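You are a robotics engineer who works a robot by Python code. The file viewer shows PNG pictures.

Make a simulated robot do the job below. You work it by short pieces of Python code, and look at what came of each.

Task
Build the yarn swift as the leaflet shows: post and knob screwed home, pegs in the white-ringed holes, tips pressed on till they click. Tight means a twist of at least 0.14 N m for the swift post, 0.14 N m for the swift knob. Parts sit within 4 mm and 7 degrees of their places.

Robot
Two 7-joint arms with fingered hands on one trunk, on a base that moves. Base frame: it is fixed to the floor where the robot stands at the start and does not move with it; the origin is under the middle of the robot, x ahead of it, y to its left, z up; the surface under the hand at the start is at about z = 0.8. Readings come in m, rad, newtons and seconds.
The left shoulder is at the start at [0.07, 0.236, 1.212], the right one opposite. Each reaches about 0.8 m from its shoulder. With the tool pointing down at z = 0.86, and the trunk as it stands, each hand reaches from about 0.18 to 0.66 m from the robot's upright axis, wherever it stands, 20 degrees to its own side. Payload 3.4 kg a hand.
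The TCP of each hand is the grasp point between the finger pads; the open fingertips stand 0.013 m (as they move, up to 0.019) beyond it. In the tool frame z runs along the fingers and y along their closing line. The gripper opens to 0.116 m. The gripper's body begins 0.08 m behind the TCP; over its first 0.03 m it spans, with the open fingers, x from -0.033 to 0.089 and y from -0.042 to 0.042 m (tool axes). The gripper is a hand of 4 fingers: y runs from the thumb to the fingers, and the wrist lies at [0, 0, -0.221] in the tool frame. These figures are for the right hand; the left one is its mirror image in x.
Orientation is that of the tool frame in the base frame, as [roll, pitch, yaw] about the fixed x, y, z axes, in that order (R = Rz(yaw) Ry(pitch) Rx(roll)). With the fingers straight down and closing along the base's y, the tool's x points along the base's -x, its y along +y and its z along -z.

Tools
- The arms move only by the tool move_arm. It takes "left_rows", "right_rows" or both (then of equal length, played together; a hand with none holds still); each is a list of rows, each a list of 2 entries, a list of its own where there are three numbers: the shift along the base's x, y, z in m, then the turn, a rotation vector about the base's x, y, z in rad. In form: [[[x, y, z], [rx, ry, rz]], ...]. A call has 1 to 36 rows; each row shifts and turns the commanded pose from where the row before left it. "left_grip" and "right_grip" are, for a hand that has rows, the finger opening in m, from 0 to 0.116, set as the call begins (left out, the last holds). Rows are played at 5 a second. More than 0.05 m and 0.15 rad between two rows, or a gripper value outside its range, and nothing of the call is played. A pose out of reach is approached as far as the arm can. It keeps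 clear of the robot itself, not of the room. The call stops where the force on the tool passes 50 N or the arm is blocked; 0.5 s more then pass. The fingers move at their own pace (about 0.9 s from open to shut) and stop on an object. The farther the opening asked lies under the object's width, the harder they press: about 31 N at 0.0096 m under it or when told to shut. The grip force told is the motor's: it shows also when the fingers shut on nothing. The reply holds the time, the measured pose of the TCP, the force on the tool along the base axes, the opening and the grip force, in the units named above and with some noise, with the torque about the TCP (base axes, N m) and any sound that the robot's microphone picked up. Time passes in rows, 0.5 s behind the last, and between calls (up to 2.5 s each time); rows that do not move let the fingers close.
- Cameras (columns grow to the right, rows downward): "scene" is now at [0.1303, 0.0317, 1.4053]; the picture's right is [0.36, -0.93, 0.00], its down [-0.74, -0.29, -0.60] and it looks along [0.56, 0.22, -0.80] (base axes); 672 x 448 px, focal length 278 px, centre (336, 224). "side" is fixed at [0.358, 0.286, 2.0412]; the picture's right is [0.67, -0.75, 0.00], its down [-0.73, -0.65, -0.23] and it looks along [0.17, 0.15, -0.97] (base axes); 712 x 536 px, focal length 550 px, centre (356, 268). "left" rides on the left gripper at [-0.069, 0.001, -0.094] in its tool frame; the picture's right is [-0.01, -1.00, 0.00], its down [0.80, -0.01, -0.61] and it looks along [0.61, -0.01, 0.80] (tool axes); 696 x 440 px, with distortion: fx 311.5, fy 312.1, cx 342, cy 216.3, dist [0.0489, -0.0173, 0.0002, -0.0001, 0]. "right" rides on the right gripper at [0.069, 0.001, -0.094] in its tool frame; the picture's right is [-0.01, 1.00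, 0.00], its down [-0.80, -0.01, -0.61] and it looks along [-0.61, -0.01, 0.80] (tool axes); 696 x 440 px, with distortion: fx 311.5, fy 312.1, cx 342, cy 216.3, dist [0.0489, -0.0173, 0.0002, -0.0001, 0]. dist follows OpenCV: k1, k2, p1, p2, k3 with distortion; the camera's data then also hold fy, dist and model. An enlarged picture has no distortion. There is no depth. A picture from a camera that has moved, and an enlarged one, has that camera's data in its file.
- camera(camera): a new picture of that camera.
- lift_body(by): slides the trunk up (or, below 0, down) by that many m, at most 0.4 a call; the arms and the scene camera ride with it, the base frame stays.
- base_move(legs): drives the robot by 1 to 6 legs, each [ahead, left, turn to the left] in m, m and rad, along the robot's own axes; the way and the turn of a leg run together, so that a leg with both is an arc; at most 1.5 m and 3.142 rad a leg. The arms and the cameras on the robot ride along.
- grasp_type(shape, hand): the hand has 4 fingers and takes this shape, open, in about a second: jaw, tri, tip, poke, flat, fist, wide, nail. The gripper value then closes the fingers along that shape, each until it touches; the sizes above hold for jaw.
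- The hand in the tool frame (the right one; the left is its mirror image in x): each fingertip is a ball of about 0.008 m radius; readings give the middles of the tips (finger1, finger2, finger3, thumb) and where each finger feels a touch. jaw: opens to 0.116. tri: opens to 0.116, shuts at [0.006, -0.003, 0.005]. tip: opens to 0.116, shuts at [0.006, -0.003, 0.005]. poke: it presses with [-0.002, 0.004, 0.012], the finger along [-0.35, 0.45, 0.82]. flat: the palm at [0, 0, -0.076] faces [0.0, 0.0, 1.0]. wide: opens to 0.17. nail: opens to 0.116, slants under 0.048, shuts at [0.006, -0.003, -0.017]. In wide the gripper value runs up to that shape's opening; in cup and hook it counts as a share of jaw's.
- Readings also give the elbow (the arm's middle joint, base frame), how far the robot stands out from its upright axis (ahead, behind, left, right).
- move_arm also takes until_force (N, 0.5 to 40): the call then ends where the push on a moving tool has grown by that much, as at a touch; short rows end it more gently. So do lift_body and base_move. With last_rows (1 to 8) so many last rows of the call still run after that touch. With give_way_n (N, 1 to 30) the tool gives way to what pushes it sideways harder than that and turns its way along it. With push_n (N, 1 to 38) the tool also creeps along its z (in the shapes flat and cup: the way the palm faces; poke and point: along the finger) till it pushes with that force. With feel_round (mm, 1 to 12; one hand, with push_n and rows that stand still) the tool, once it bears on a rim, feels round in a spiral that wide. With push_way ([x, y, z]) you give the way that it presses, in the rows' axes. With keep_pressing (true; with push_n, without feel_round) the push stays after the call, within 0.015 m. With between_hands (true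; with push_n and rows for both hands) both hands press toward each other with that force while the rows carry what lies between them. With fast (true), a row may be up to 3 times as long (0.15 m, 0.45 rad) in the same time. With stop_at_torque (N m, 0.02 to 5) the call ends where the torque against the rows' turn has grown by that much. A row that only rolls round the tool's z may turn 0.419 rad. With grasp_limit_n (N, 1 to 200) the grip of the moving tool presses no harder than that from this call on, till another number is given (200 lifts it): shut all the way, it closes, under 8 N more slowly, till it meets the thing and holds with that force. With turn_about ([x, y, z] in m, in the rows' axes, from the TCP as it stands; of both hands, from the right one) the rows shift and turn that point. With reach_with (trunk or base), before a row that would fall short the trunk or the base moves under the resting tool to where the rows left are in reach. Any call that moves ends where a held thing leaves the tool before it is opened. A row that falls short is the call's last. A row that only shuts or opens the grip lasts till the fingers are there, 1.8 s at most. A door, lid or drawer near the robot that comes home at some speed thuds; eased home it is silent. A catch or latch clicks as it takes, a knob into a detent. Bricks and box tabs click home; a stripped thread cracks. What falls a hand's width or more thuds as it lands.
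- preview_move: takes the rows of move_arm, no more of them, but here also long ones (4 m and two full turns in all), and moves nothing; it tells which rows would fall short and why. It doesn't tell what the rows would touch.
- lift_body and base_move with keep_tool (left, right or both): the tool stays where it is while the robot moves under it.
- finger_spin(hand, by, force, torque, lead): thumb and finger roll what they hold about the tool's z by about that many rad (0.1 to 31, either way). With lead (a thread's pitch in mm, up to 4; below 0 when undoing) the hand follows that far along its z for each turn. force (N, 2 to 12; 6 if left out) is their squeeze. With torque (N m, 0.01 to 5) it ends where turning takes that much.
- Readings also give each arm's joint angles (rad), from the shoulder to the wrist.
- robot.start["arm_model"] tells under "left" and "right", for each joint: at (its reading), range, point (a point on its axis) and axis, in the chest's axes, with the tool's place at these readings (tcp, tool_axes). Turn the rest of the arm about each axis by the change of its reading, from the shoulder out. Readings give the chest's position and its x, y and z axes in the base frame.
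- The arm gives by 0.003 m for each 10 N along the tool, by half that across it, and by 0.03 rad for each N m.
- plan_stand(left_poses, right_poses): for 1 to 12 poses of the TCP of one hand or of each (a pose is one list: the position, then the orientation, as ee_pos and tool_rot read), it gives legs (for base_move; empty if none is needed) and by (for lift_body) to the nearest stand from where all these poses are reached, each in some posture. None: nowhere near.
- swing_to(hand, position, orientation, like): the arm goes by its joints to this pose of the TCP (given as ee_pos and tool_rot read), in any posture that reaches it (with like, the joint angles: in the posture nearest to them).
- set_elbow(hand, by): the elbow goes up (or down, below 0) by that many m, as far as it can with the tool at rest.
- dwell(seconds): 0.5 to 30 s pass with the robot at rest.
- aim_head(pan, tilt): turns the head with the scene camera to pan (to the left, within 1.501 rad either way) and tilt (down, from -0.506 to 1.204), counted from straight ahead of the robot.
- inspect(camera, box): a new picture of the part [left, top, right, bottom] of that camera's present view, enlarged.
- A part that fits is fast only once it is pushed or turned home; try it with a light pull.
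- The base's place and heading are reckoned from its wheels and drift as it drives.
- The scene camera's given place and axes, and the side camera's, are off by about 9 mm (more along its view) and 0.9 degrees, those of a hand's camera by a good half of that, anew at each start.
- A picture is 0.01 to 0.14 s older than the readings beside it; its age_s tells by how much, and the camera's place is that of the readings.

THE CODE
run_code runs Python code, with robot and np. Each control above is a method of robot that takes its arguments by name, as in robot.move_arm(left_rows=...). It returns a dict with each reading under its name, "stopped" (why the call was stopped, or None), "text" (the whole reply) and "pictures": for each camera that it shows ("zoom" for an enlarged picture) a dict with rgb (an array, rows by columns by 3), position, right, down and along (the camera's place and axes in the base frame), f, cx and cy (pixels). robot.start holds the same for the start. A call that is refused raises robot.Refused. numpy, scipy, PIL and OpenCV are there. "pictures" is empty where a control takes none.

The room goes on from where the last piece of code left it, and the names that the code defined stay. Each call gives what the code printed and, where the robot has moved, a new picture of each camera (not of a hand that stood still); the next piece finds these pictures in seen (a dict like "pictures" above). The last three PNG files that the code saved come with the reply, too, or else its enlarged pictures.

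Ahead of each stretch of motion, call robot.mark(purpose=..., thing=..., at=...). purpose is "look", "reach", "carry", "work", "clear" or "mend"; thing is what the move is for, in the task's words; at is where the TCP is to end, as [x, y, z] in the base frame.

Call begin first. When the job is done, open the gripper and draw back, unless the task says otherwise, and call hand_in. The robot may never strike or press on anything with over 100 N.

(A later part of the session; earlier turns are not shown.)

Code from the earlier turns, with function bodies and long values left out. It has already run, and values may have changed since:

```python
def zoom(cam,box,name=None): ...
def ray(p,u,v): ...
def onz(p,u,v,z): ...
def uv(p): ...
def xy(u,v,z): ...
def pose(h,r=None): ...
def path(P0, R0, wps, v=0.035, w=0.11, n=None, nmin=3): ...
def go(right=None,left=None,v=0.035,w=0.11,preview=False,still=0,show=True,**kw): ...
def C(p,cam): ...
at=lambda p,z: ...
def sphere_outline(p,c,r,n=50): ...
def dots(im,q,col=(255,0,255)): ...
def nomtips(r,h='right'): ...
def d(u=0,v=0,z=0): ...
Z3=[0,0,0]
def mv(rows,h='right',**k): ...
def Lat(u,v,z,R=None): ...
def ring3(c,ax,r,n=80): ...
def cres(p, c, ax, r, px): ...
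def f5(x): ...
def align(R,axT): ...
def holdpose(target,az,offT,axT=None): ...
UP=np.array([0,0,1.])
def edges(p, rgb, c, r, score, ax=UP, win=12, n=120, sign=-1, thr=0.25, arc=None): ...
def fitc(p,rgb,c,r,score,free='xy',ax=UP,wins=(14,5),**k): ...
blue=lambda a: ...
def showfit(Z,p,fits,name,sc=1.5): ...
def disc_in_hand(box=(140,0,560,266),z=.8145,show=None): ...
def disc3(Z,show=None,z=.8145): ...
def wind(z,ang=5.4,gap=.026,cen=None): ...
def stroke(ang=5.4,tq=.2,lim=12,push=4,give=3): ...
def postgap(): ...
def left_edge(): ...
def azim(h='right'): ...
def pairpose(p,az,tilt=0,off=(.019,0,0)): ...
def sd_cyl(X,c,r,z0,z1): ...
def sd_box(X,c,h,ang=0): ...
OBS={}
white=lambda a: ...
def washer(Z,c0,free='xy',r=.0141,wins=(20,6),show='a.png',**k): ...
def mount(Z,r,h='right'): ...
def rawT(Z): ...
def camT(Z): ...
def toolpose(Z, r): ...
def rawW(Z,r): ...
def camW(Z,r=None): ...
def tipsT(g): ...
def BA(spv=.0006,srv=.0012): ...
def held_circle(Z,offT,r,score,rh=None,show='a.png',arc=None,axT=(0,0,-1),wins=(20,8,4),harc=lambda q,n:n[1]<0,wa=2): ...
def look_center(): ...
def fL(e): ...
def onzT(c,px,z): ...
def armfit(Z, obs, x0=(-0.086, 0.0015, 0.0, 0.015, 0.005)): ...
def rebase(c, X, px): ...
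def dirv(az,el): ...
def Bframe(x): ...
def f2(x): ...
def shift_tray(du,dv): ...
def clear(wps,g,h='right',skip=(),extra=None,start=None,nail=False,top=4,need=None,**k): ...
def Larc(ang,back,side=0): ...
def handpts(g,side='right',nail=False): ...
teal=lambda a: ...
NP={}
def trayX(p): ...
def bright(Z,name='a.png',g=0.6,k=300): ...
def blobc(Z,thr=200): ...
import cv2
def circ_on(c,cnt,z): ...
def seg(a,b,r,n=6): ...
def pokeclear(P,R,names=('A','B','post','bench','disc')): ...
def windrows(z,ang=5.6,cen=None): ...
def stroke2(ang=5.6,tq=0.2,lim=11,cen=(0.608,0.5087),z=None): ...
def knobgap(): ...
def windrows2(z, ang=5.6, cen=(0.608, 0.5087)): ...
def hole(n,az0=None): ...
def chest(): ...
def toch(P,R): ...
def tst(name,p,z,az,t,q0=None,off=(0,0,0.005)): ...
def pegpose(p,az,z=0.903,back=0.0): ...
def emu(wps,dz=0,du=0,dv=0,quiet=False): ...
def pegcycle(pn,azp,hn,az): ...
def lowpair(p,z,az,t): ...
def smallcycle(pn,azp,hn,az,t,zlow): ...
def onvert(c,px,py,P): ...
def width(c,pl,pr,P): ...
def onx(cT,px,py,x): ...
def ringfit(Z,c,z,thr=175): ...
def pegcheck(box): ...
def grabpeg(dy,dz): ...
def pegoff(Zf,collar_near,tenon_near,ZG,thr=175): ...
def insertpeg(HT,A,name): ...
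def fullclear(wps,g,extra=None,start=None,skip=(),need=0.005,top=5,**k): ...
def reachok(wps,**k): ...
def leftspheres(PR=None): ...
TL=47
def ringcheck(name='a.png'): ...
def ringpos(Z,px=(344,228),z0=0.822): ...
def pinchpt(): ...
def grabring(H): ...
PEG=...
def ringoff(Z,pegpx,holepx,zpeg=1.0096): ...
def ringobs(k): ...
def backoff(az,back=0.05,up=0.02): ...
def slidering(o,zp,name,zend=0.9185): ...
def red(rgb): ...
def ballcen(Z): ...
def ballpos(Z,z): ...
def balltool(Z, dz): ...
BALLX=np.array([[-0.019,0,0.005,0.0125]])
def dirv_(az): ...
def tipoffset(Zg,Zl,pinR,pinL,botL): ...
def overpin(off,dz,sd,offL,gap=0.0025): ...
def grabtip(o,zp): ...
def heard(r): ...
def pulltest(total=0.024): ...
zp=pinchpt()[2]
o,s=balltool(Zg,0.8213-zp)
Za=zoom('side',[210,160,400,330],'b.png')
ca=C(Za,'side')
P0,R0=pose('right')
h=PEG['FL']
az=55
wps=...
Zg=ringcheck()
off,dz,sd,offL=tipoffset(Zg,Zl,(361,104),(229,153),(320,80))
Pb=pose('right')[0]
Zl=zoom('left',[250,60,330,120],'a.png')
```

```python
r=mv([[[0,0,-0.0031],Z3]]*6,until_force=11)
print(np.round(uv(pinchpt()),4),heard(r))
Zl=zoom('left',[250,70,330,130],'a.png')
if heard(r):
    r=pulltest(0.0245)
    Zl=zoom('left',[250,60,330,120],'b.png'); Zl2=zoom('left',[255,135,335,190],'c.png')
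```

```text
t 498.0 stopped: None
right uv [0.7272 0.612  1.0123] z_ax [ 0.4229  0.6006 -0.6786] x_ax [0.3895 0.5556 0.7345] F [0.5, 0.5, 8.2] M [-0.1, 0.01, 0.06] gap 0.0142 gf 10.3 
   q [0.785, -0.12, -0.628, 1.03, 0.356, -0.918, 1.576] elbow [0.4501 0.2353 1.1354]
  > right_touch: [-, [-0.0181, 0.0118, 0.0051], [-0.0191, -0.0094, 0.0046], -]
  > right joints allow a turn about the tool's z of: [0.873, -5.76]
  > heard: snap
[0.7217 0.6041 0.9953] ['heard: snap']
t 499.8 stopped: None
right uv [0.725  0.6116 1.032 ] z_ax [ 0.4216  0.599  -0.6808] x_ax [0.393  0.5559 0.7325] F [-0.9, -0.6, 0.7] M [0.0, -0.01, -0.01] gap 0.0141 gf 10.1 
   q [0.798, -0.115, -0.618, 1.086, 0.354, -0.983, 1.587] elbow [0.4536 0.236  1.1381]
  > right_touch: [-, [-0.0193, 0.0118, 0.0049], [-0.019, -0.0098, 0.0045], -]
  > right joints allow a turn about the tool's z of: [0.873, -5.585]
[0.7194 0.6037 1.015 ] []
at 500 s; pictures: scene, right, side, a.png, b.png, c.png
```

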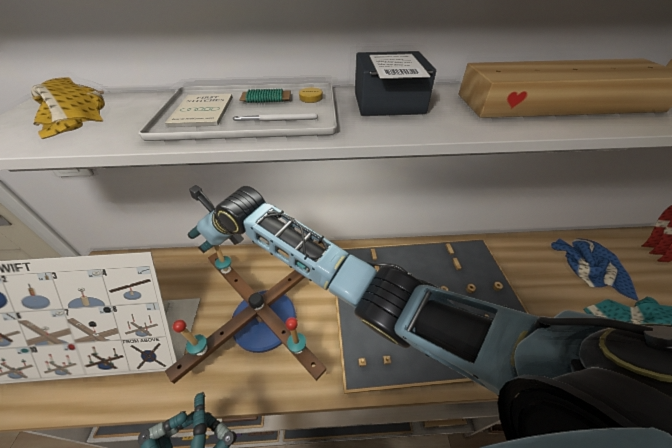

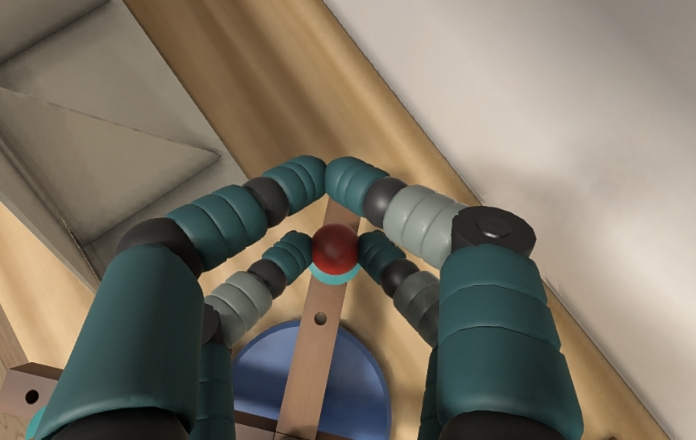

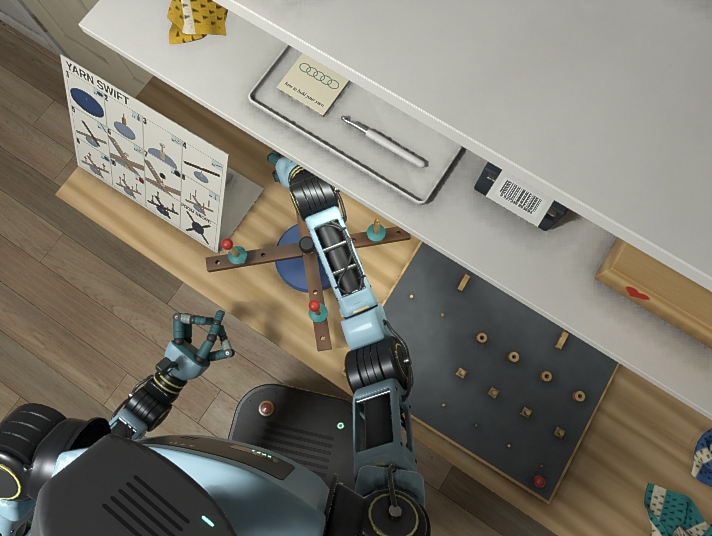

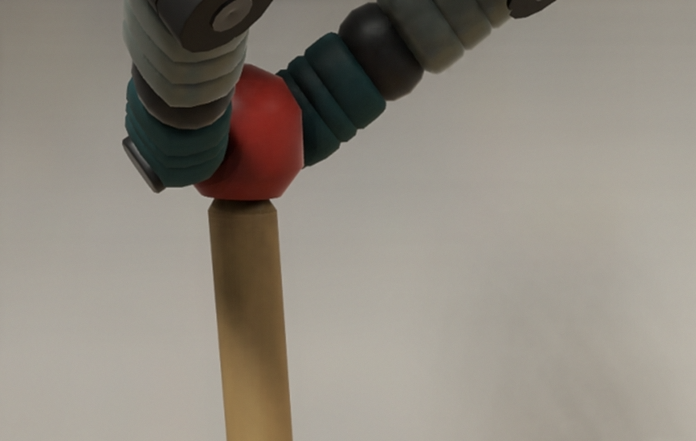

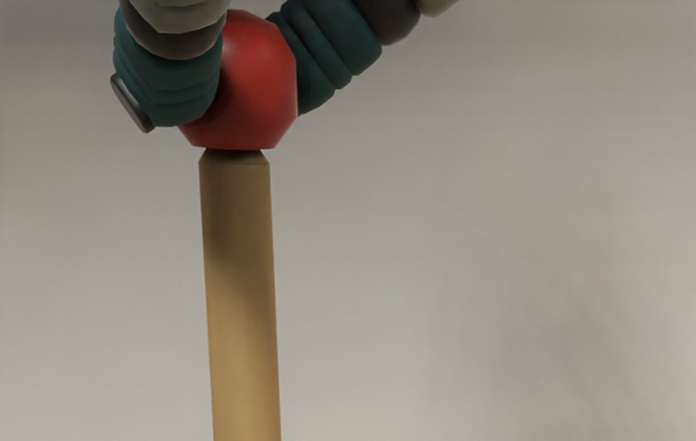

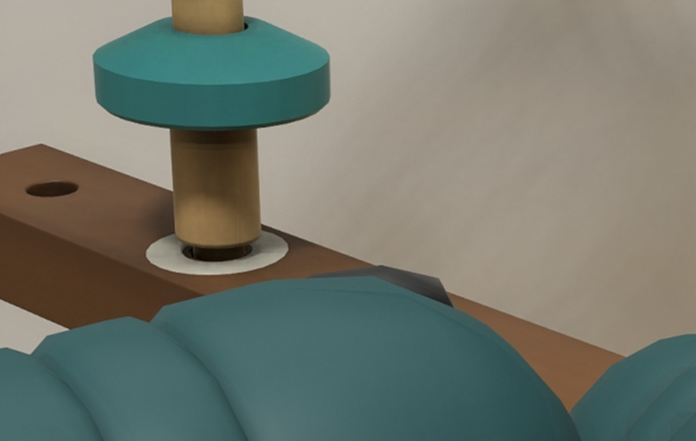

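```python
r=mv([[[0,0,-0.0045],Z3]])
w1=backoff(55,0.04,0.012)
robot.mark(purpose='clear',thing='third red tip',at=w1[0].tolist())
r=mv([[Z3,Z3]],right_grip=0.04)
OBS['tFL']=('c',(0.7185,0.607),0.011,0.997,1.02)
Za=zoom('side',[515,455,565,505],'b.png')
ca=C(Za,'side'); hull=ballcen(Za); (bx,by),br=cv2.minEnclosingCircle(hull.astype(np.float32)); g=uv(onz(ca,bx,by,0.818)); print(g,NP['T4'])
OBS['rimR']=('b',np.array([0.635,-0.2035,0.806]),np.array([0.21,0.003,0.0065]),1.3); OBS['rimF']=('b',np.array([0.4295,0.05,0.806]),np.array([0.003,0.26,0.0065]),1.3)
for az in (-20,-35):
    wps=[w1,lowpair((0.625,0.44),1.025,46,TL),lowpair((0.62,0.16),0.935,18,TL),lowpair((0.53,-0.10),0.885,az+12,TL),lowpair(g,0.852,az,TL),lowpair(g,0.8225,az,TL)]
    fullclear(wps,0.04,need=None,top=8); reachok(wps)
```

```text
t 500.4 stopped: None
right uv [0.7251 0.6114 1.0301] z_ax [ 0.4216  0.599  -0.6808] x_ax [0.393  0.5559 0.7325] F [-0.3, 0.6, 0.3] M [0.0, 0.03, 0.0] gap 0.0141 gf 10.3 
   q [0.792, -0.117, -0.62, 1.079, 0.353, -0.974, 1.587] elbow [0.4524 0.2345 1.1391]
  > right_touch: [-, [-0.0198, 0.0122, 0.005], [-0.0191, -0.01, 0.0056], -]
  > right joints allow a turn about the tool's z of: [0.873, -5.585]
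t 501.3 stopped: None
right uv [0.7249 0.6114 1.0299] z_ax [ 0.4216  0.599  -0.6808] x_ax [0.393  0.5559 0.7325] F [0.4, 0.3, -0.1] M [-0.01, -0.02, 0.02] gap 0.0405 gf 0.1 
   q [0.792, -0.117, -0.62, 1.079, 0.353, -0.972, 1.587] elbow [0.4524 0.2345 1.1391]
  > left_mean force: [0.0, 0.27, 0.13]
  > right_mean force: [-0.08, 0.02, -0.07]
  > right joints allow a turn about the tool's z of: [0.873, -5.585]
[ 0.4606 -0.1673  0.818 ] [ 0.4615 -0.1694  0.8173]
28 rows; reach 0.286-0.523 [('rimR', 7, 'tip', 28), ('tFL', 7, 'tip', 1), ('T4', 7, 'tip', 28), ('tray', 7, 'tip', 28), ('rimF', 8, 'tip', 28), ('pFL', 14, 'tip', 1), ('bench', 14, 'tip', 28), ('s4', 18, 'tip', 28)]
every row is in reach
28 rows; reach 0.286-0.523 [('rimF', 4, 'tip', 28), ('tFL', 7, 'tip', 1), ('tray', 7, 'tip', 28), ('T4', 8, 'tip', 28), ('rimR', 10, 'tip', 28), ('s4', 11, 'tip', 28), ('pFL', 14, 'tip', 1), ('bench', 14, 'tip', 28)]
every row is in reach
at 501 s; pictures: scene, right, side, b.png
```

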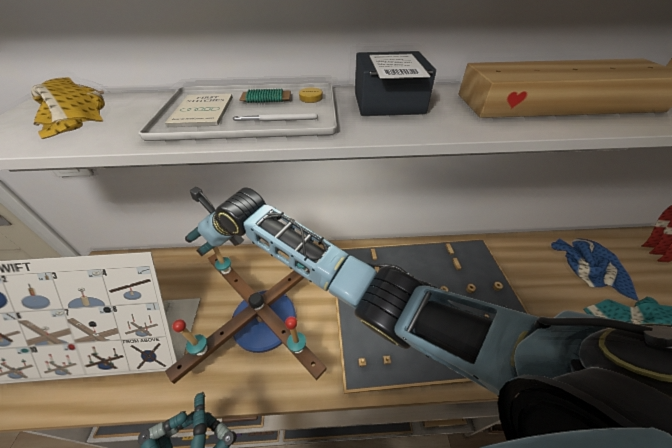

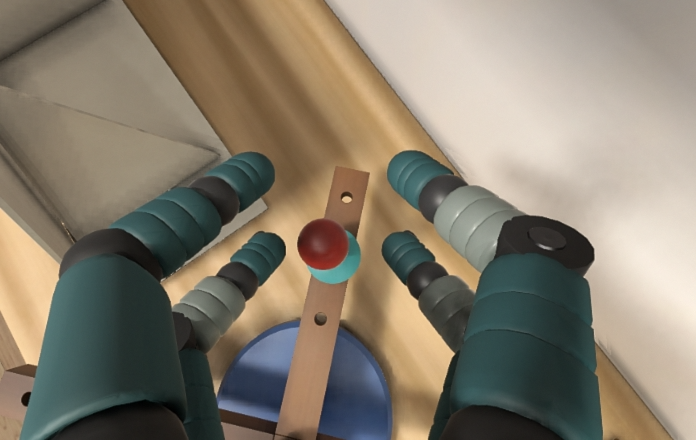

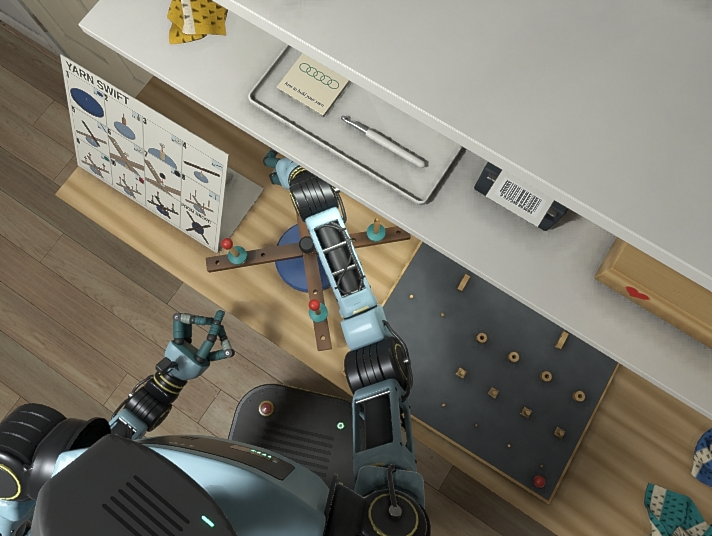

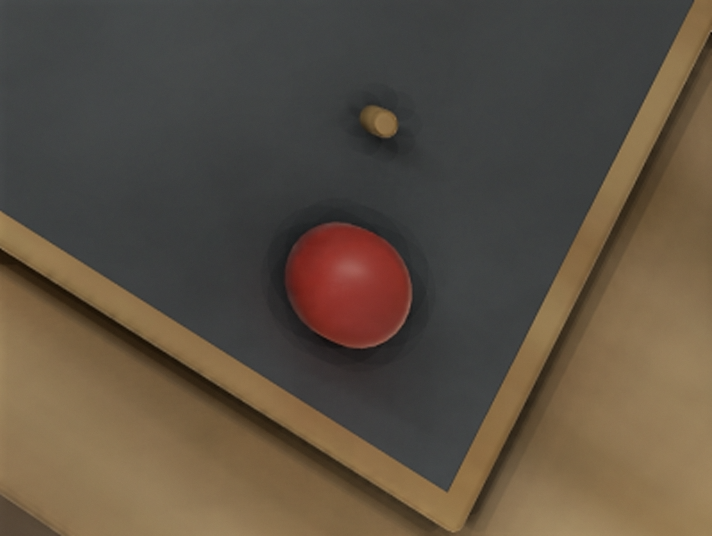

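```python
print(PEG); print(OBS.keys()); print(g, TL, BALLX)
Za=zoom('side',[210,160,400,330])
```

```text
{'FL': array([0.7189, 0.605 ]), 'FR': array([0.705 , 0.3953]), 'NL': array([0.511 , 0.6198]), 'NR': array([0.4958, 0.409 ])}
dict_keys(['cupP1', 'cupP2', 'cupP3', 'cupP4', 'pinG1', 'pinG2', 'pinG3', 'pinG4', 'T4', 'q1', 'q2', 't1', 't2', 's1', 's2', 's3', 's4', 'A', 'bar0', 'bar1', 'bar2', 'bar3', 'tray', 'bench', 'wall', 'shelf', 'lamp', 'leaf0', 'leaf1', 'leaf2', 'leaf3', 'leaf4', 'leaf5', 'leaf6', 'leaf7', 'leaf8', 'leaf9', 'leaf10', 'leaf11', 'leaf12', 'leaf13', 'disc', 'pin', 'post', 'Lhand', 'Lcam', 'B', 'knob', 'pFL', 'pFR', 'pNL', 'pNR', 'rFL', 'rFR', 'rNL', 'rNR', 'tNR', 'tNL', 'tFL', 'rimR', 'rimF'])
[ 0.4606 -0.1673  0.818 ] 47 [[-0.019   0.      0.005   0.0125]]
at 501 s; pictures: 903_zoom.png
```

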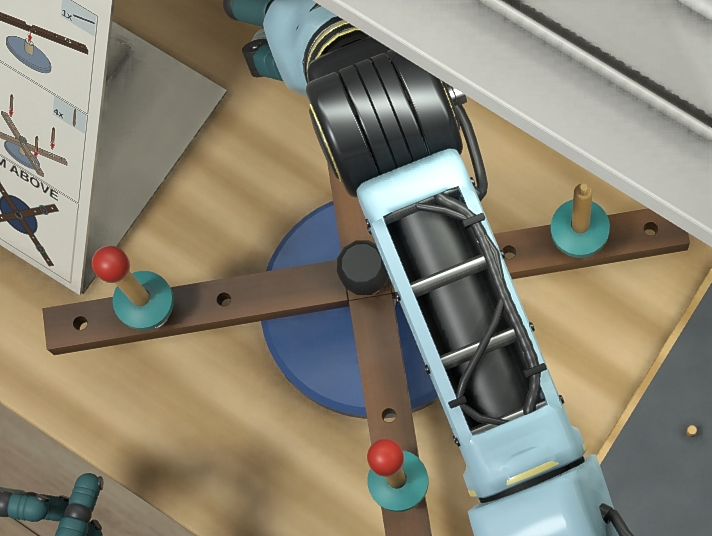

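```python
p=uv(onz(C(Za,'side'),584,187.5,1.007))[:2]+np.array([0,0.0008]); print(p, OBS['pFR'])
PEG['FR']=p
o=OBS['pFR']; OBS['pFR']=(o[0],tuple(p))+tuple(o[2:]); ringobs('FR')
az=-20
w1=backoff(55,0.04,0.012)
wps=[w1,lowpair((0.625,0.44),1.025,46,TL),lowpair((0.62,0.16),0.935,18,TL),lowpair((0.53,-0.10),0.885,az+12,TL),lowpair(g,0.852,az,TL),lowpair(g,0.8225,az,TL)]
fullclear(wps,0.04,skip=('T4',),need=None,top=8)
fullclear(wps[1:],0.04,skip=('T4',),need=None,start=wps[0],top=8)
print(reachok(wps), len(path(*pose('right'),wps)))
Zt=zoom('side',[440,400,600,520])
```

```text
[0.7087 0.3976] ('c', (np.float64(0.7050350591021142), np.float64(0.3953196224990648)), 0.006, 0.88, 1.01)
28 rows; reach 0.286-0.523 [('rimR', 7, 'tip', 28), ('tFL', 7, 'tip', 1), ('tray', 7, 'tip', 28), ('rimF', 8, 'tip', 28), ('pFL', 14, 'tip', 1), ('bench', 14, 'tip', 28), ('s4', 18, 'tip', 28), ('lamp', 40, 'housing', 1)]
27 rows; reach 0.286-0.482 [('rimR', 7, 'tip', 27), ('tray', 7, 'tip', 27), ('rimF', 8, 'tip', 27), ('bench', 14, 'tip', 27), ('s4', 18, 'tip', 27), ('tFL', 31, 'tip', 1), ('pFL', 41, 'tip', 1), ('s3', 41, 'knuckle', 27)]
every row is in reach
True 28
at 501 s; pictures: scene, side, 905_zoom.png
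```

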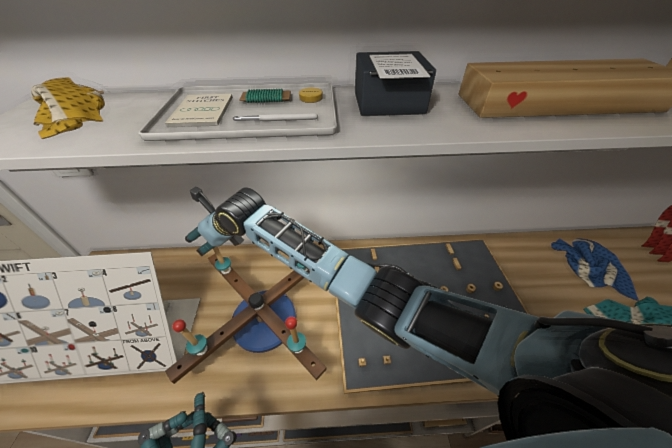

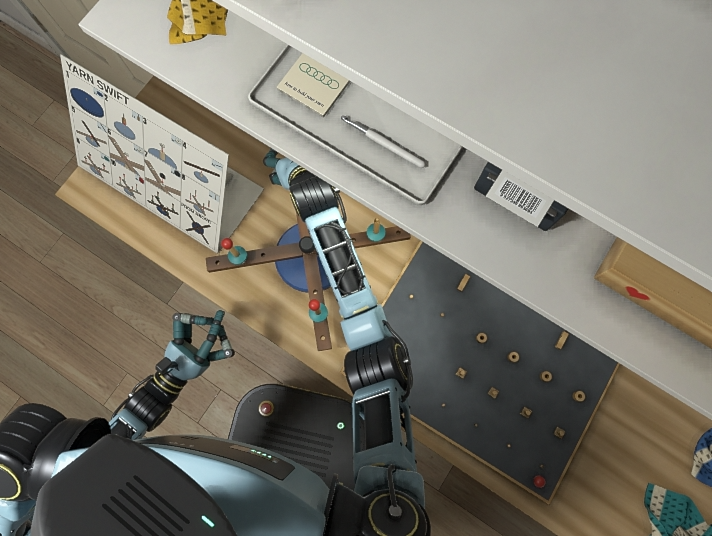

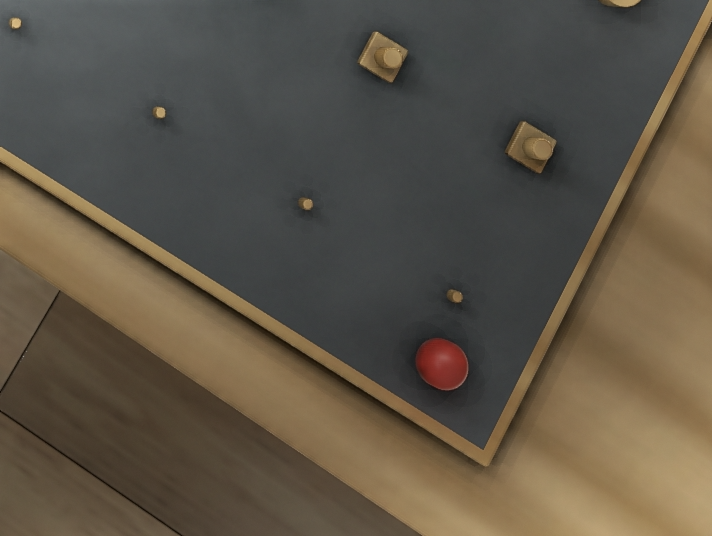

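```python
fullclear(wps,0.04,skip=('T4',),need=0.005)
robot.mark(purpose="reach",thing="last red tip",at=wps[-1][0].tolist())
r=go(right=wps)
Zg=ringcheck(); zp=pinchpt()[2]; print(zp); o,s=balltool(Zg,0.8213-zp)
```

```text
28 rows; reach 0.286-0.523 [('rimR', 7, 'tip', 28), ('tFL', 7, 'tip', 1), ('tray', 7, 'tip', 28), ('rimF', 8, 'tip', 28), ('pFL', 14, 'tip', 1)]
t 508.2 stopped: None
right uv [ 0.471  -0.1701  0.8396] z_ax [ 0.6892 -0.2481 -0.6807] x_ax [ 0.6384 -0.2364  0.7325] F [0.2, 0.5, 0.1] M [0.0, 0.05, 0.01] gap 0.0407 gf 0.0 
   q [-0.956, 0.031, 0.754, 1.831, 0.909, -0.33, 1.292] elbow [0.0885 0.0176 1.1352]
  > right joints allow a turn about the tool's z of: [1.222, -5.585]
0.8226189902177583
ball: right 0.0010 ahead 0.0008 r 0.0113
at 508 s; pictures: scene, right, side, a.png
```

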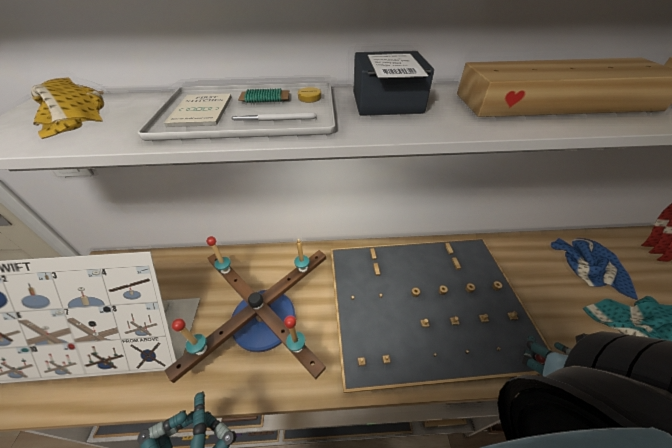

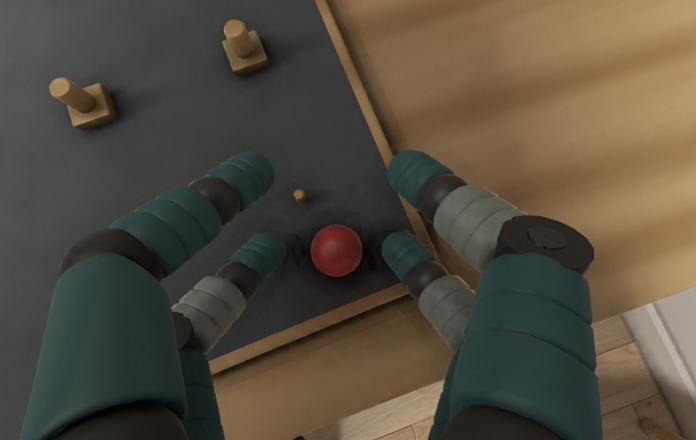

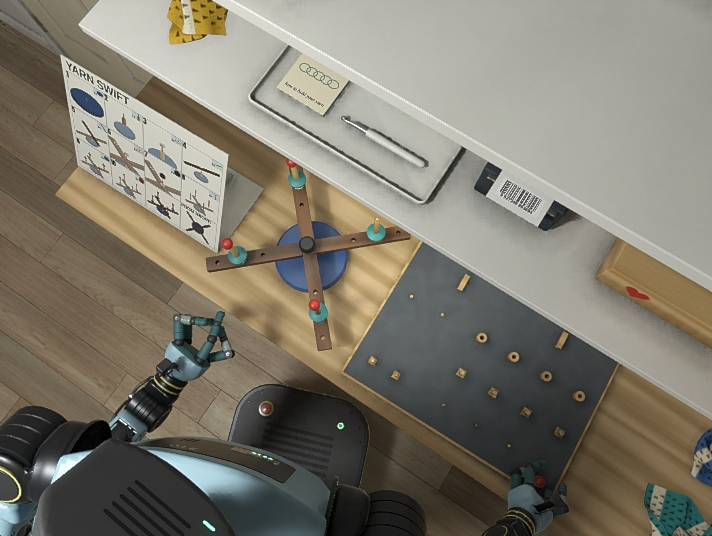

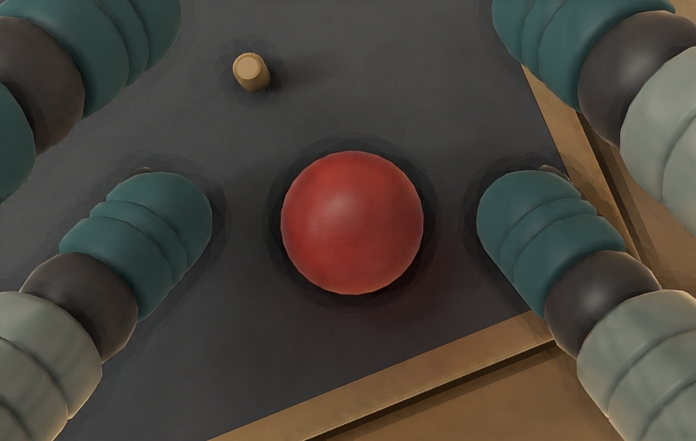

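```python
robot.mark(purpose="reach",thing="last red tip",at=(pose('right')[0]+o*0.8+np.array([0,0,0.8195-zp])).tolist())
r=grabtip(o,zp)
OBS.pop('T4',None)
Za=zoom('side',[210,160,400,330],'b.png')
h=PEG['FR']; az=35
P0,R0=pose('right')
wps=[(P0+np.array([0,0,0.03]),R0),lowpair((0.53,-0.10),0.89,-8,TL),lowpair((0.62,0.16),0.935,18,TL),lowpair((0.675,0.32),1.022,30,TL),lowpair(h-0.021*dirv_(az),1.031,az,TL)]
fullclear(wps[1:],0.012,BALLX,start=wps[0],need=None,top=8); print(reachok(wps))
```

```text
t 509.1 stopped: None
right uv [ 0.4711 -0.1702  0.8356] z_ax [ 0.6887 -0.2495 -0.6807] x_ax [ 0.6379 -0.2376  0.7325] F [0.1, -0.7, 0.1] M [0.0, 0.01, 0.0] gap 0.0303 gf 0.1 
   q [-0.951, 0.038, 0.749, 1.817, 0.913, -0.323, 1.288] elbow [0.0859 0.0163 1.1357]
  > right joints allow a turn about the tool's z of: [1.396, -5.585]
t 511.0 stopped: None
right uv [ 0.4709 -0.1703  0.8359] z_ax [ 0.6892 -0.2481 -0.6807] x_ax [ 0.6384 -0.2364  0.7325] F [-0.5, -1.0, 1.4] M [0.01, 0.01, -0.01] gap 0.0109 gf 0.0 
   q [-0.951, 0.037, 0.749, 1.819, 0.911, -0.323, 1.288] elbow [0.0863 0.0158 1.1354]
  > left_mean force: [0.05, -0.01, 0.16]
  > right_mean force: [-0.19, -0.3, 0.55]
  > right_touch: [-, [-0.0192, 0.0116, 0.0069], [-0.0185, -0.011, 0.0056], -]
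  > right joints allow a turn about the tool's z of: [1.396, -5.585]
ball: right -0.0003 ahead 0.0007 r 0.0112
[ 0.4619 -0.167   0.8189]
21 rows; reach 0.288-0.374 [('pFR', 13, 'held', 21), ('s4', 28, 'held', 1), ('tray', 31, 'held', 1), ('rimF', 35, 'held', 1), ('bench', 38, 'held', 1), ('rimR', 38, 'tip', 1), ('shelf', 55, 'housing', 21), ('s3', 57, 'finger', 2)]
every row is in reach
True
at 511 s; pictures: scene, right, side, a.png, b.png
```

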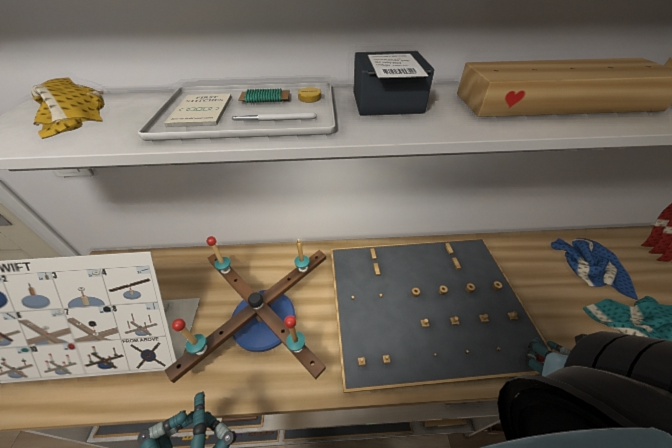

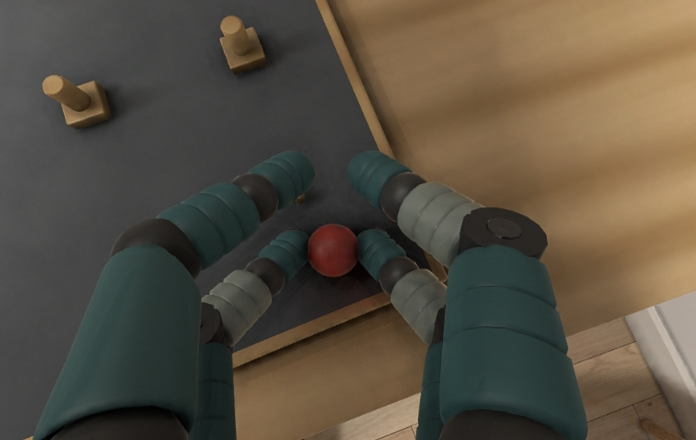

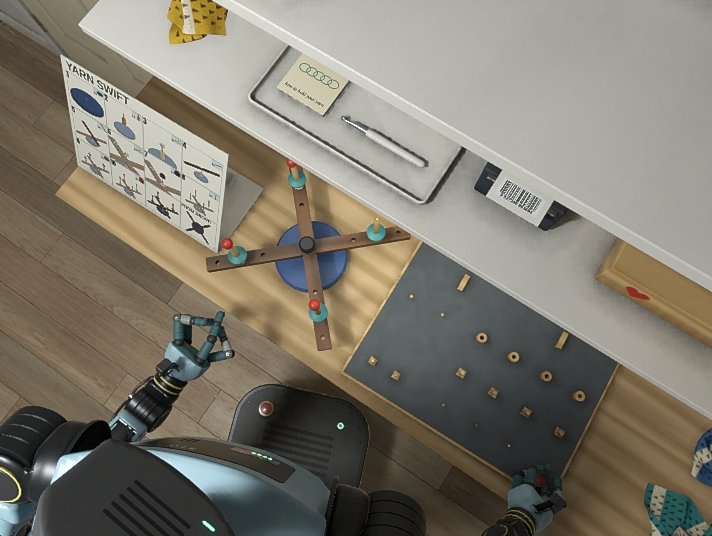

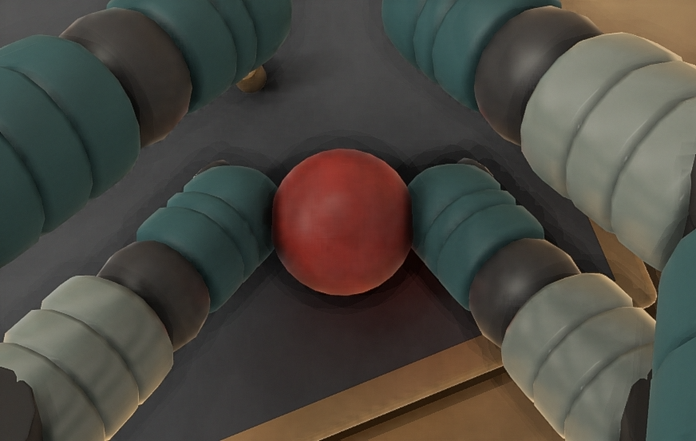

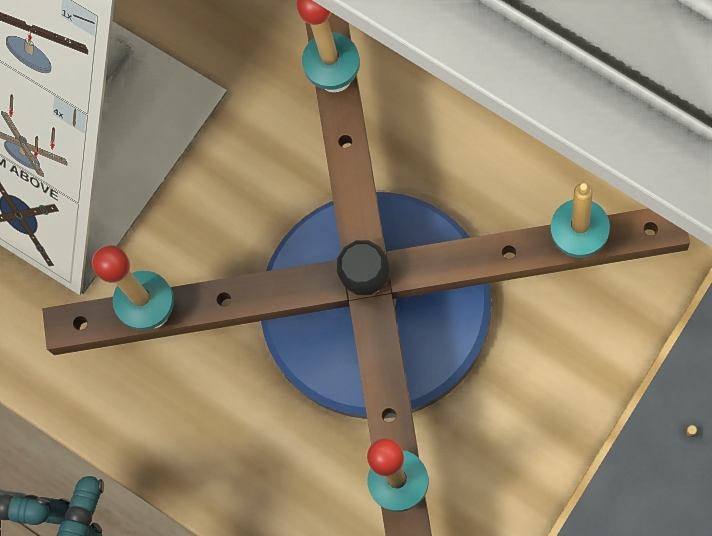

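```python
fullclear(wps[1:],0.012,BALLX,start=wps[0],need=0.005)
robot.mark(purpose="carry",thing="last red tip to the far-right peg",at=wps[-1][0].tolist())
r=go(right=wps)
Zg=ringcheck(); Zl=zoom('left',[400,45,480,105],'b.png'); print(np.round(uv(pinchpt()),4))
```

```text
21 rows; reach 0.288-0.374 [('pFR', 13, 'held', 21), ('s4', 28, 'held', 1), ('tray', 31, 'held', 1), ('rimF', 35, 'held', 1), ('bench', 38, 'held', 1)]
t 517.0 stopped: None
right uv [0.6985 0.3914 1.0487] z_ax [ 0.6054  0.4148 -0.6793] x_ax [0.5558 0.3905 0.7339] F [-0.3, 0.5, 0.3] M [-0.02, 0.02, 0.03] gap 0.0111 gf 0.0 
   q [0.164, -0.12, -0.155, 2.004, -0.007, -1.363, 1.449] elbow [0.3276 0.1753 1.0495]
  > right_touch: [-, [-0.0189, 0.0107, 0.0046], [-0.0188, -0.0111, 0.0048], -]
  > right joints allow a turn about the tool's z of: [0.0, -6.283]
[0.6907 0.3859 1.0317]
at 517 s; pictures: scene, right, side, a.png, b.png
```

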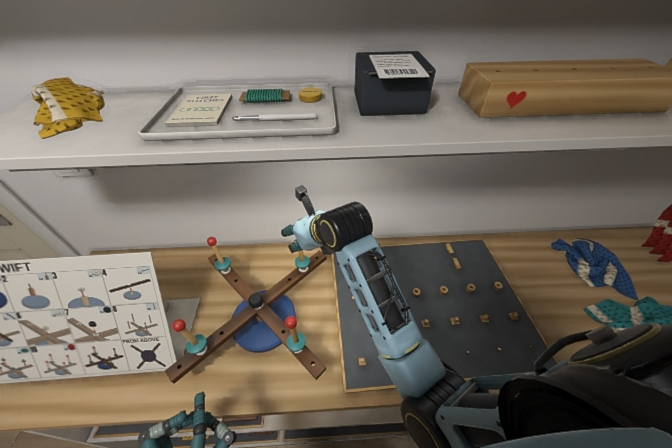

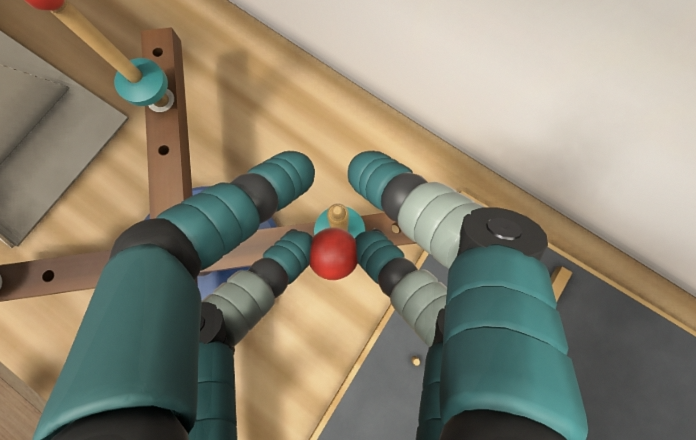

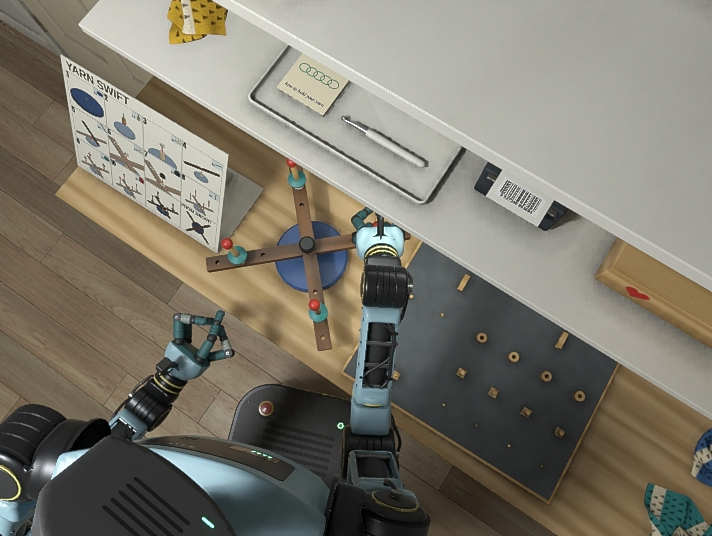

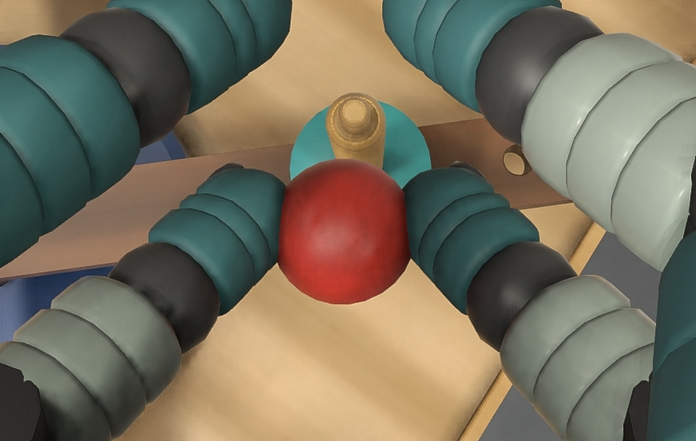

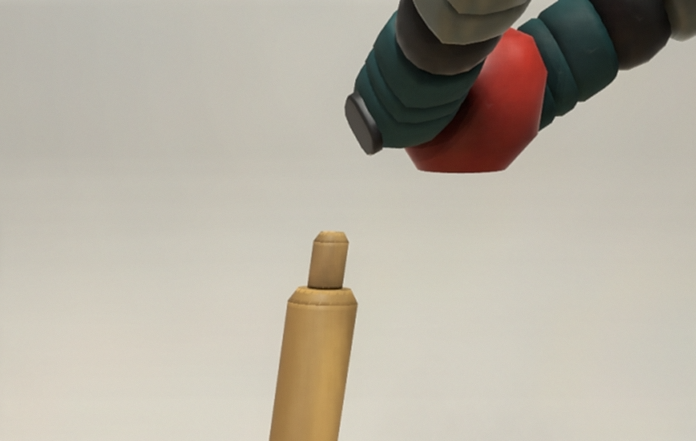

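```python
off,dz,sd,offL=tipoffset(Zg,Zl,(354,111),(332,232),(461,172))
print(off,sd)
# how the ball's foot lies, seen from the left camera
cl=C(Zl,'left'); pp=pinchpt()
a_=onvert(cl,417,171,pp); b_=onvert(cl,505,170,pp)
print(a_,b_)
for px,py in [(332,232),(324,290),(304,440)]:
    o1,d1=ray(cl,px,py); print(np.degrees(np.arctan2(d1[1],d1[0])),np.degrees(np.arcsin(d1[2]/np.linalg.norm(d1))))
for px,py in [(417,171),(461,172),(505,170)]:
    o1,d1=ray(cl,px,py); print('ball',np.degrees(np.arctan2(d1[1],d1[0])),np.degrees(np.arcsin(d1[2]/np.linalg.norm(d1))))
```

```text
ball: right -0.0002 ahead -0.0009 r 0.0109
pin [0.7102 0.3981 1.0092] ball [0.6906 0.3858 1.0314] gap 0.0107 offset uv [0.0196 0.0122 0.    ] across left view: right cam -0.0185 left cam -0.0190
[0.0175 0.0151 0.    ] [-0.2119 -0.9773  0.    ]
[0.625  0.4929 1.0184] [0.6215 0.4797 1.019 ]
-12.236296885558867 -3.9402845357608176
-12.24892544719096 -5.103021211710546
-12.297917983300078 -8.206415842066502
ball -13.797326107649413 -2.689245628952438
ball -14.693267230343556 -2.6782836191494175
ball -15.56977738149612 -2.609767038869602
at 517 s; pictures: none, as the robot has not moved
```

```python
robot.mark(purpose="carry",thing="last red tip onto the far-right peg",at=(pose('right')[0]+off+np.array([0,0,-(dz-0.0025)])).tolist())
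r=overpin(off,dz,sd,offL)
Zg=ringcheck(); Zl=zoom('left',[400,45,480,105],'b.png'); print(np.round(uv(pinchpt()),4))
```

```text
t 518.4 stopped: None
right uv [0.7177 0.4014 1.04  ] z_ax [ 0.6016  0.4167 -0.6815] x_ax [0.5572 0.3923 0.7318] F [0.2, -0.6, -0.3] M [-0.01, 0.01, -0.02] gap 0.0112 gf 0.1 
   q [0.229, -0.129, -0.147, 1.89, -0.007, -1.318, 1.447] elbow [0.3436 0.1863 1.0507]
  > right_touch: [-, [-0.0192, 0.011, 0.005], [-0.0189, -0.0107, 0.005], -]
  > right joints allow a turn about the tool's z of: [0.0, -6.283]
[0.7098 0.3959 1.023 ]
at 518 s; pictures: scene, right, side, a.png, b.png
```

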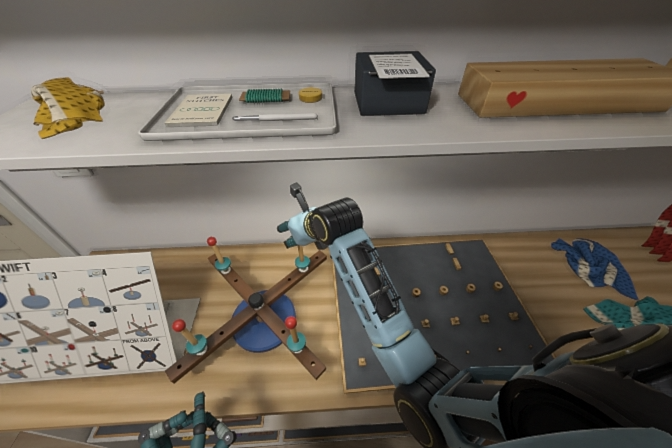

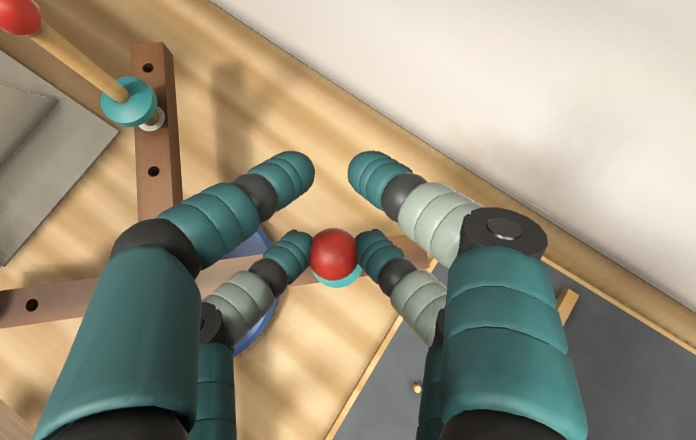

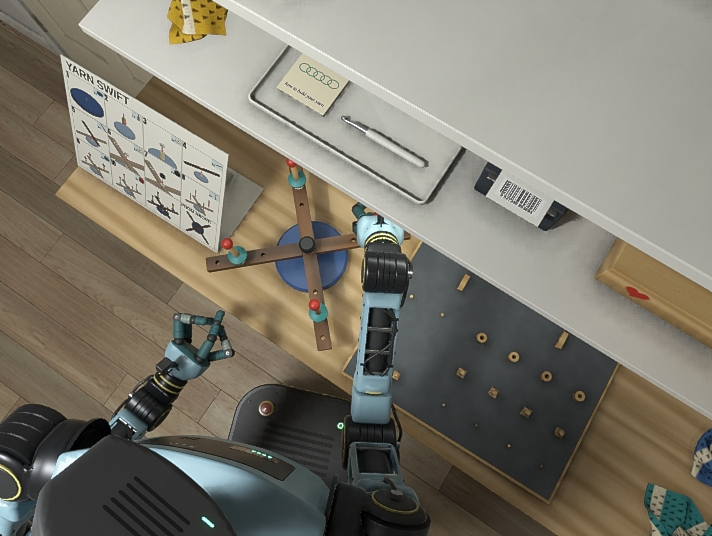

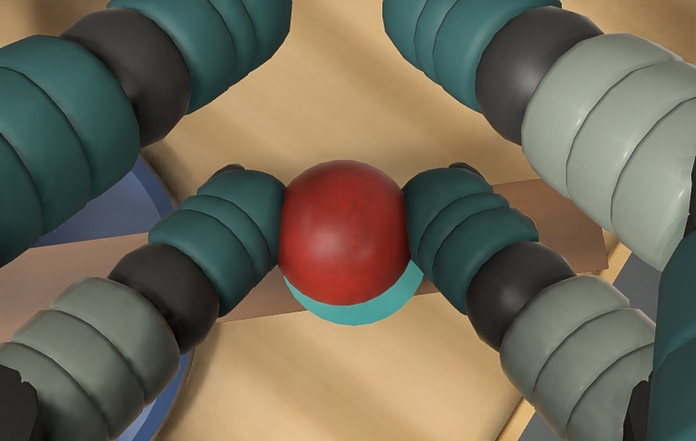

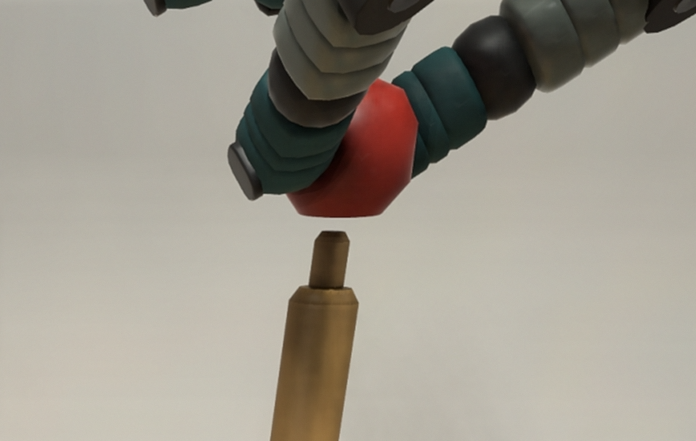

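```python
c=camW(Zg); R0=pose('right')[1]
o,s=balltool(Zg,0.0018); Bc=pose('right')[0]+R0@np.array([-0.019,0,0.005])+o
Bc=Bc+(c['position']-(pose('right')[0]+R0@camT(Zg)['position']))
rem=xy(0.7102,0.3981,0)-Bc; rem[2]=0
al=np.cross(UP,sd)
print(np.round(uv(Bc),4),rem, rem@sd, rem@al)
cl=C(Zl,'left'); pin=xy(0.7102,0.3981,1.009)
print((onvert(cl,333,232,pin)-onvert(cl,341,216,pin))@sd)
```

```text
ball: right -0.0003 ahead -0.0009 r 0.0109
[0.7098 0.3968 1.0229] [0.0002 0.0014 0.    ] -0.0014012689188876528 -8.908581844014723e-05
-0.0009340326927873161
at 518 s; pictures: none, as the robot has not moved
```

```python
cor=-0.0011*sd
robot.mark(purpose="carry",thing="last red tip onto the far-right peg",at=(pose('right')[0]+cor+np.array([0,0,-0.013])).tolist())
rows=[[(cor*0.8+np.array([0,0,-0.0008])).tolist(),Z3],[(cor*0.2+np.array([0,0,-0.0017])).tolist(),Z3]]+[[[0,0,-0.0026],Z3]]*4
r=mv(rows,until_force=3)
Zg=ringcheck(); Zl=zoom('left',[400,55,480,115],'b.png'); print(np.round(uv(pinchpt()),4),heard(r))
```

```text
t 520.1 stopped: None
right uv [0.7173 0.4039 1.0274] z_ax [ 0.6012  0.4173 -0.6815] x_ax [0.5569 0.3929 0.7318] F [-0.2, 1.0, 0.6] M [0.0, -0.01, 0.0] gap 0.0112 gf 0.0 
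   q [0.209, -0.129, -0.147, 1.868, -0.007, -1.276, 1.443] elbow [0.3419 0.1827 1.0529]
  > right_touch: [-, [-0.0182, 0.0114, 0.0043], [-0.0192, -0.0107, 0.0049], -]
  > right joints allow a turn about the tool's z of: [0.0, -6.283]
[0.7095 0.3983 1.0104] []
at 520 s; pictures: scene, right, side, a.png, b.png
```

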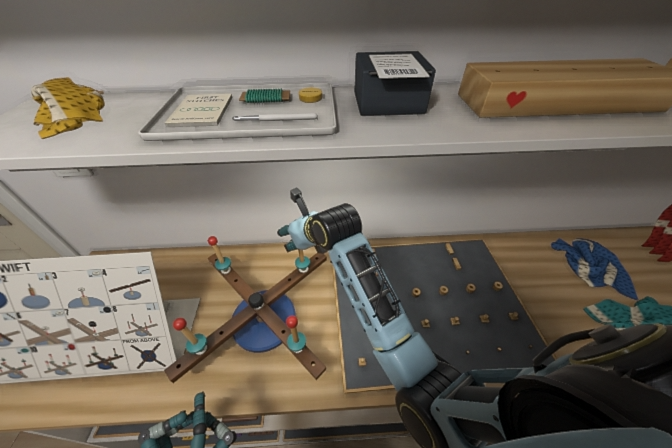

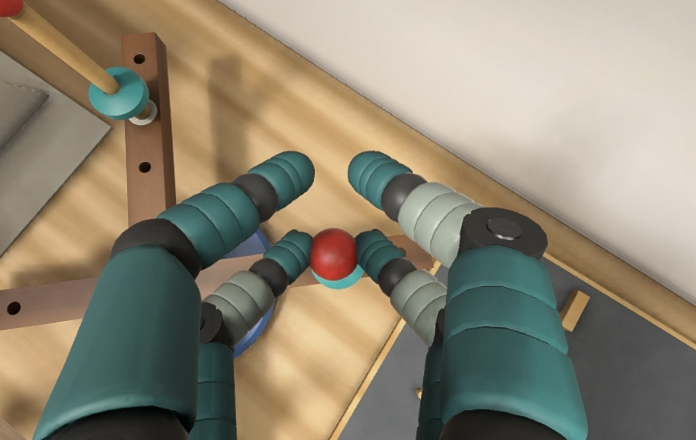

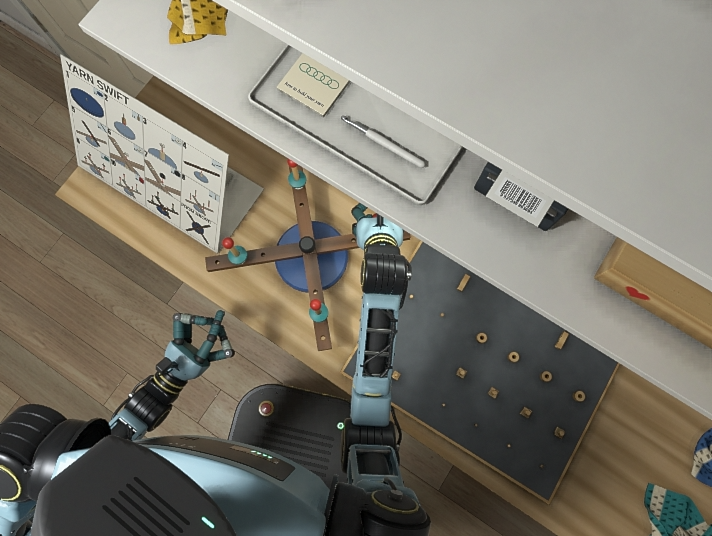

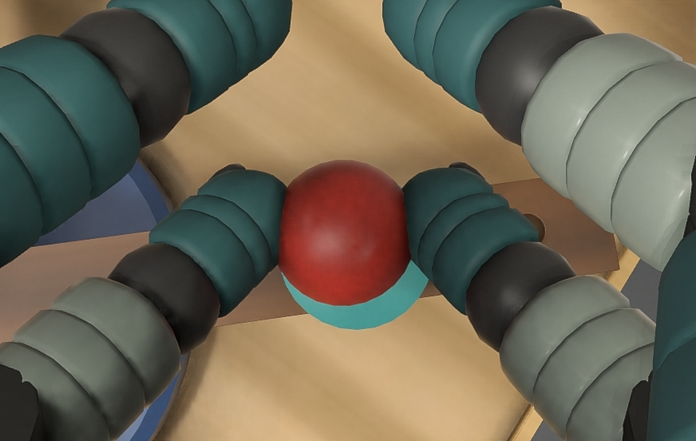

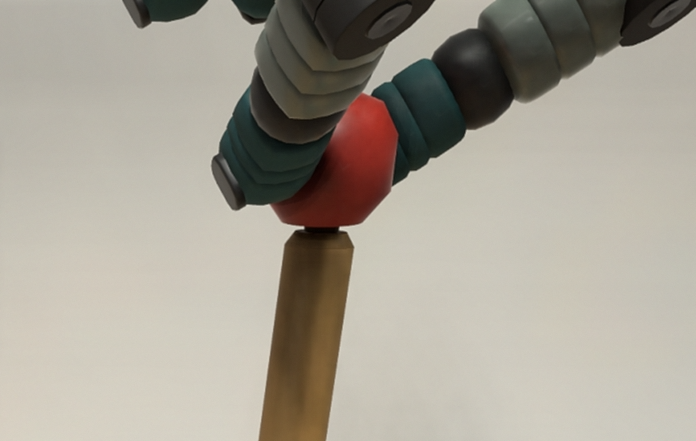

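```python
robot.mark(purpose="work",thing="press the last red tip on till it clicks",at=(pose('right')[0]+np.array([0,0,-0.012])).tolist())
r=mv([[[0,0,-0.003],Z3]]*6,until_force=11)
print(np.round(uv(pinchpt()),4),heard(r))
Zl=zoom('left',[400,55,480,135],'b.png')
```

```text
t 521.7 stopped: None
right uv [0.7183 0.4039 1.0124] z_ax [ 0.6048  0.4168 -0.6785] x_ax [0.5552 0.3901 0.7345] F [1.6, -0.3, 8.9] M [-0.01, 0.06, -0.02] gap 0.0113 gf 0.1 
   q [0.188, -0.126, -0.145, 1.84, -0.003, -1.225, 1.44] elbow [0.3327 0.1791 1.0464]
  > right_touch: [-, [-0.019, 0.0108, 0.0048], [-0.0192, -0.0105, 0.0049], -]
  > right joints allow a turn about the tool's z of: [0.0, -6.283]
  > heard: snap
[0.7105 0.3983 0.9954] ['heard: snap']
at 522 s; pictures: scene, right, side, b.png
```

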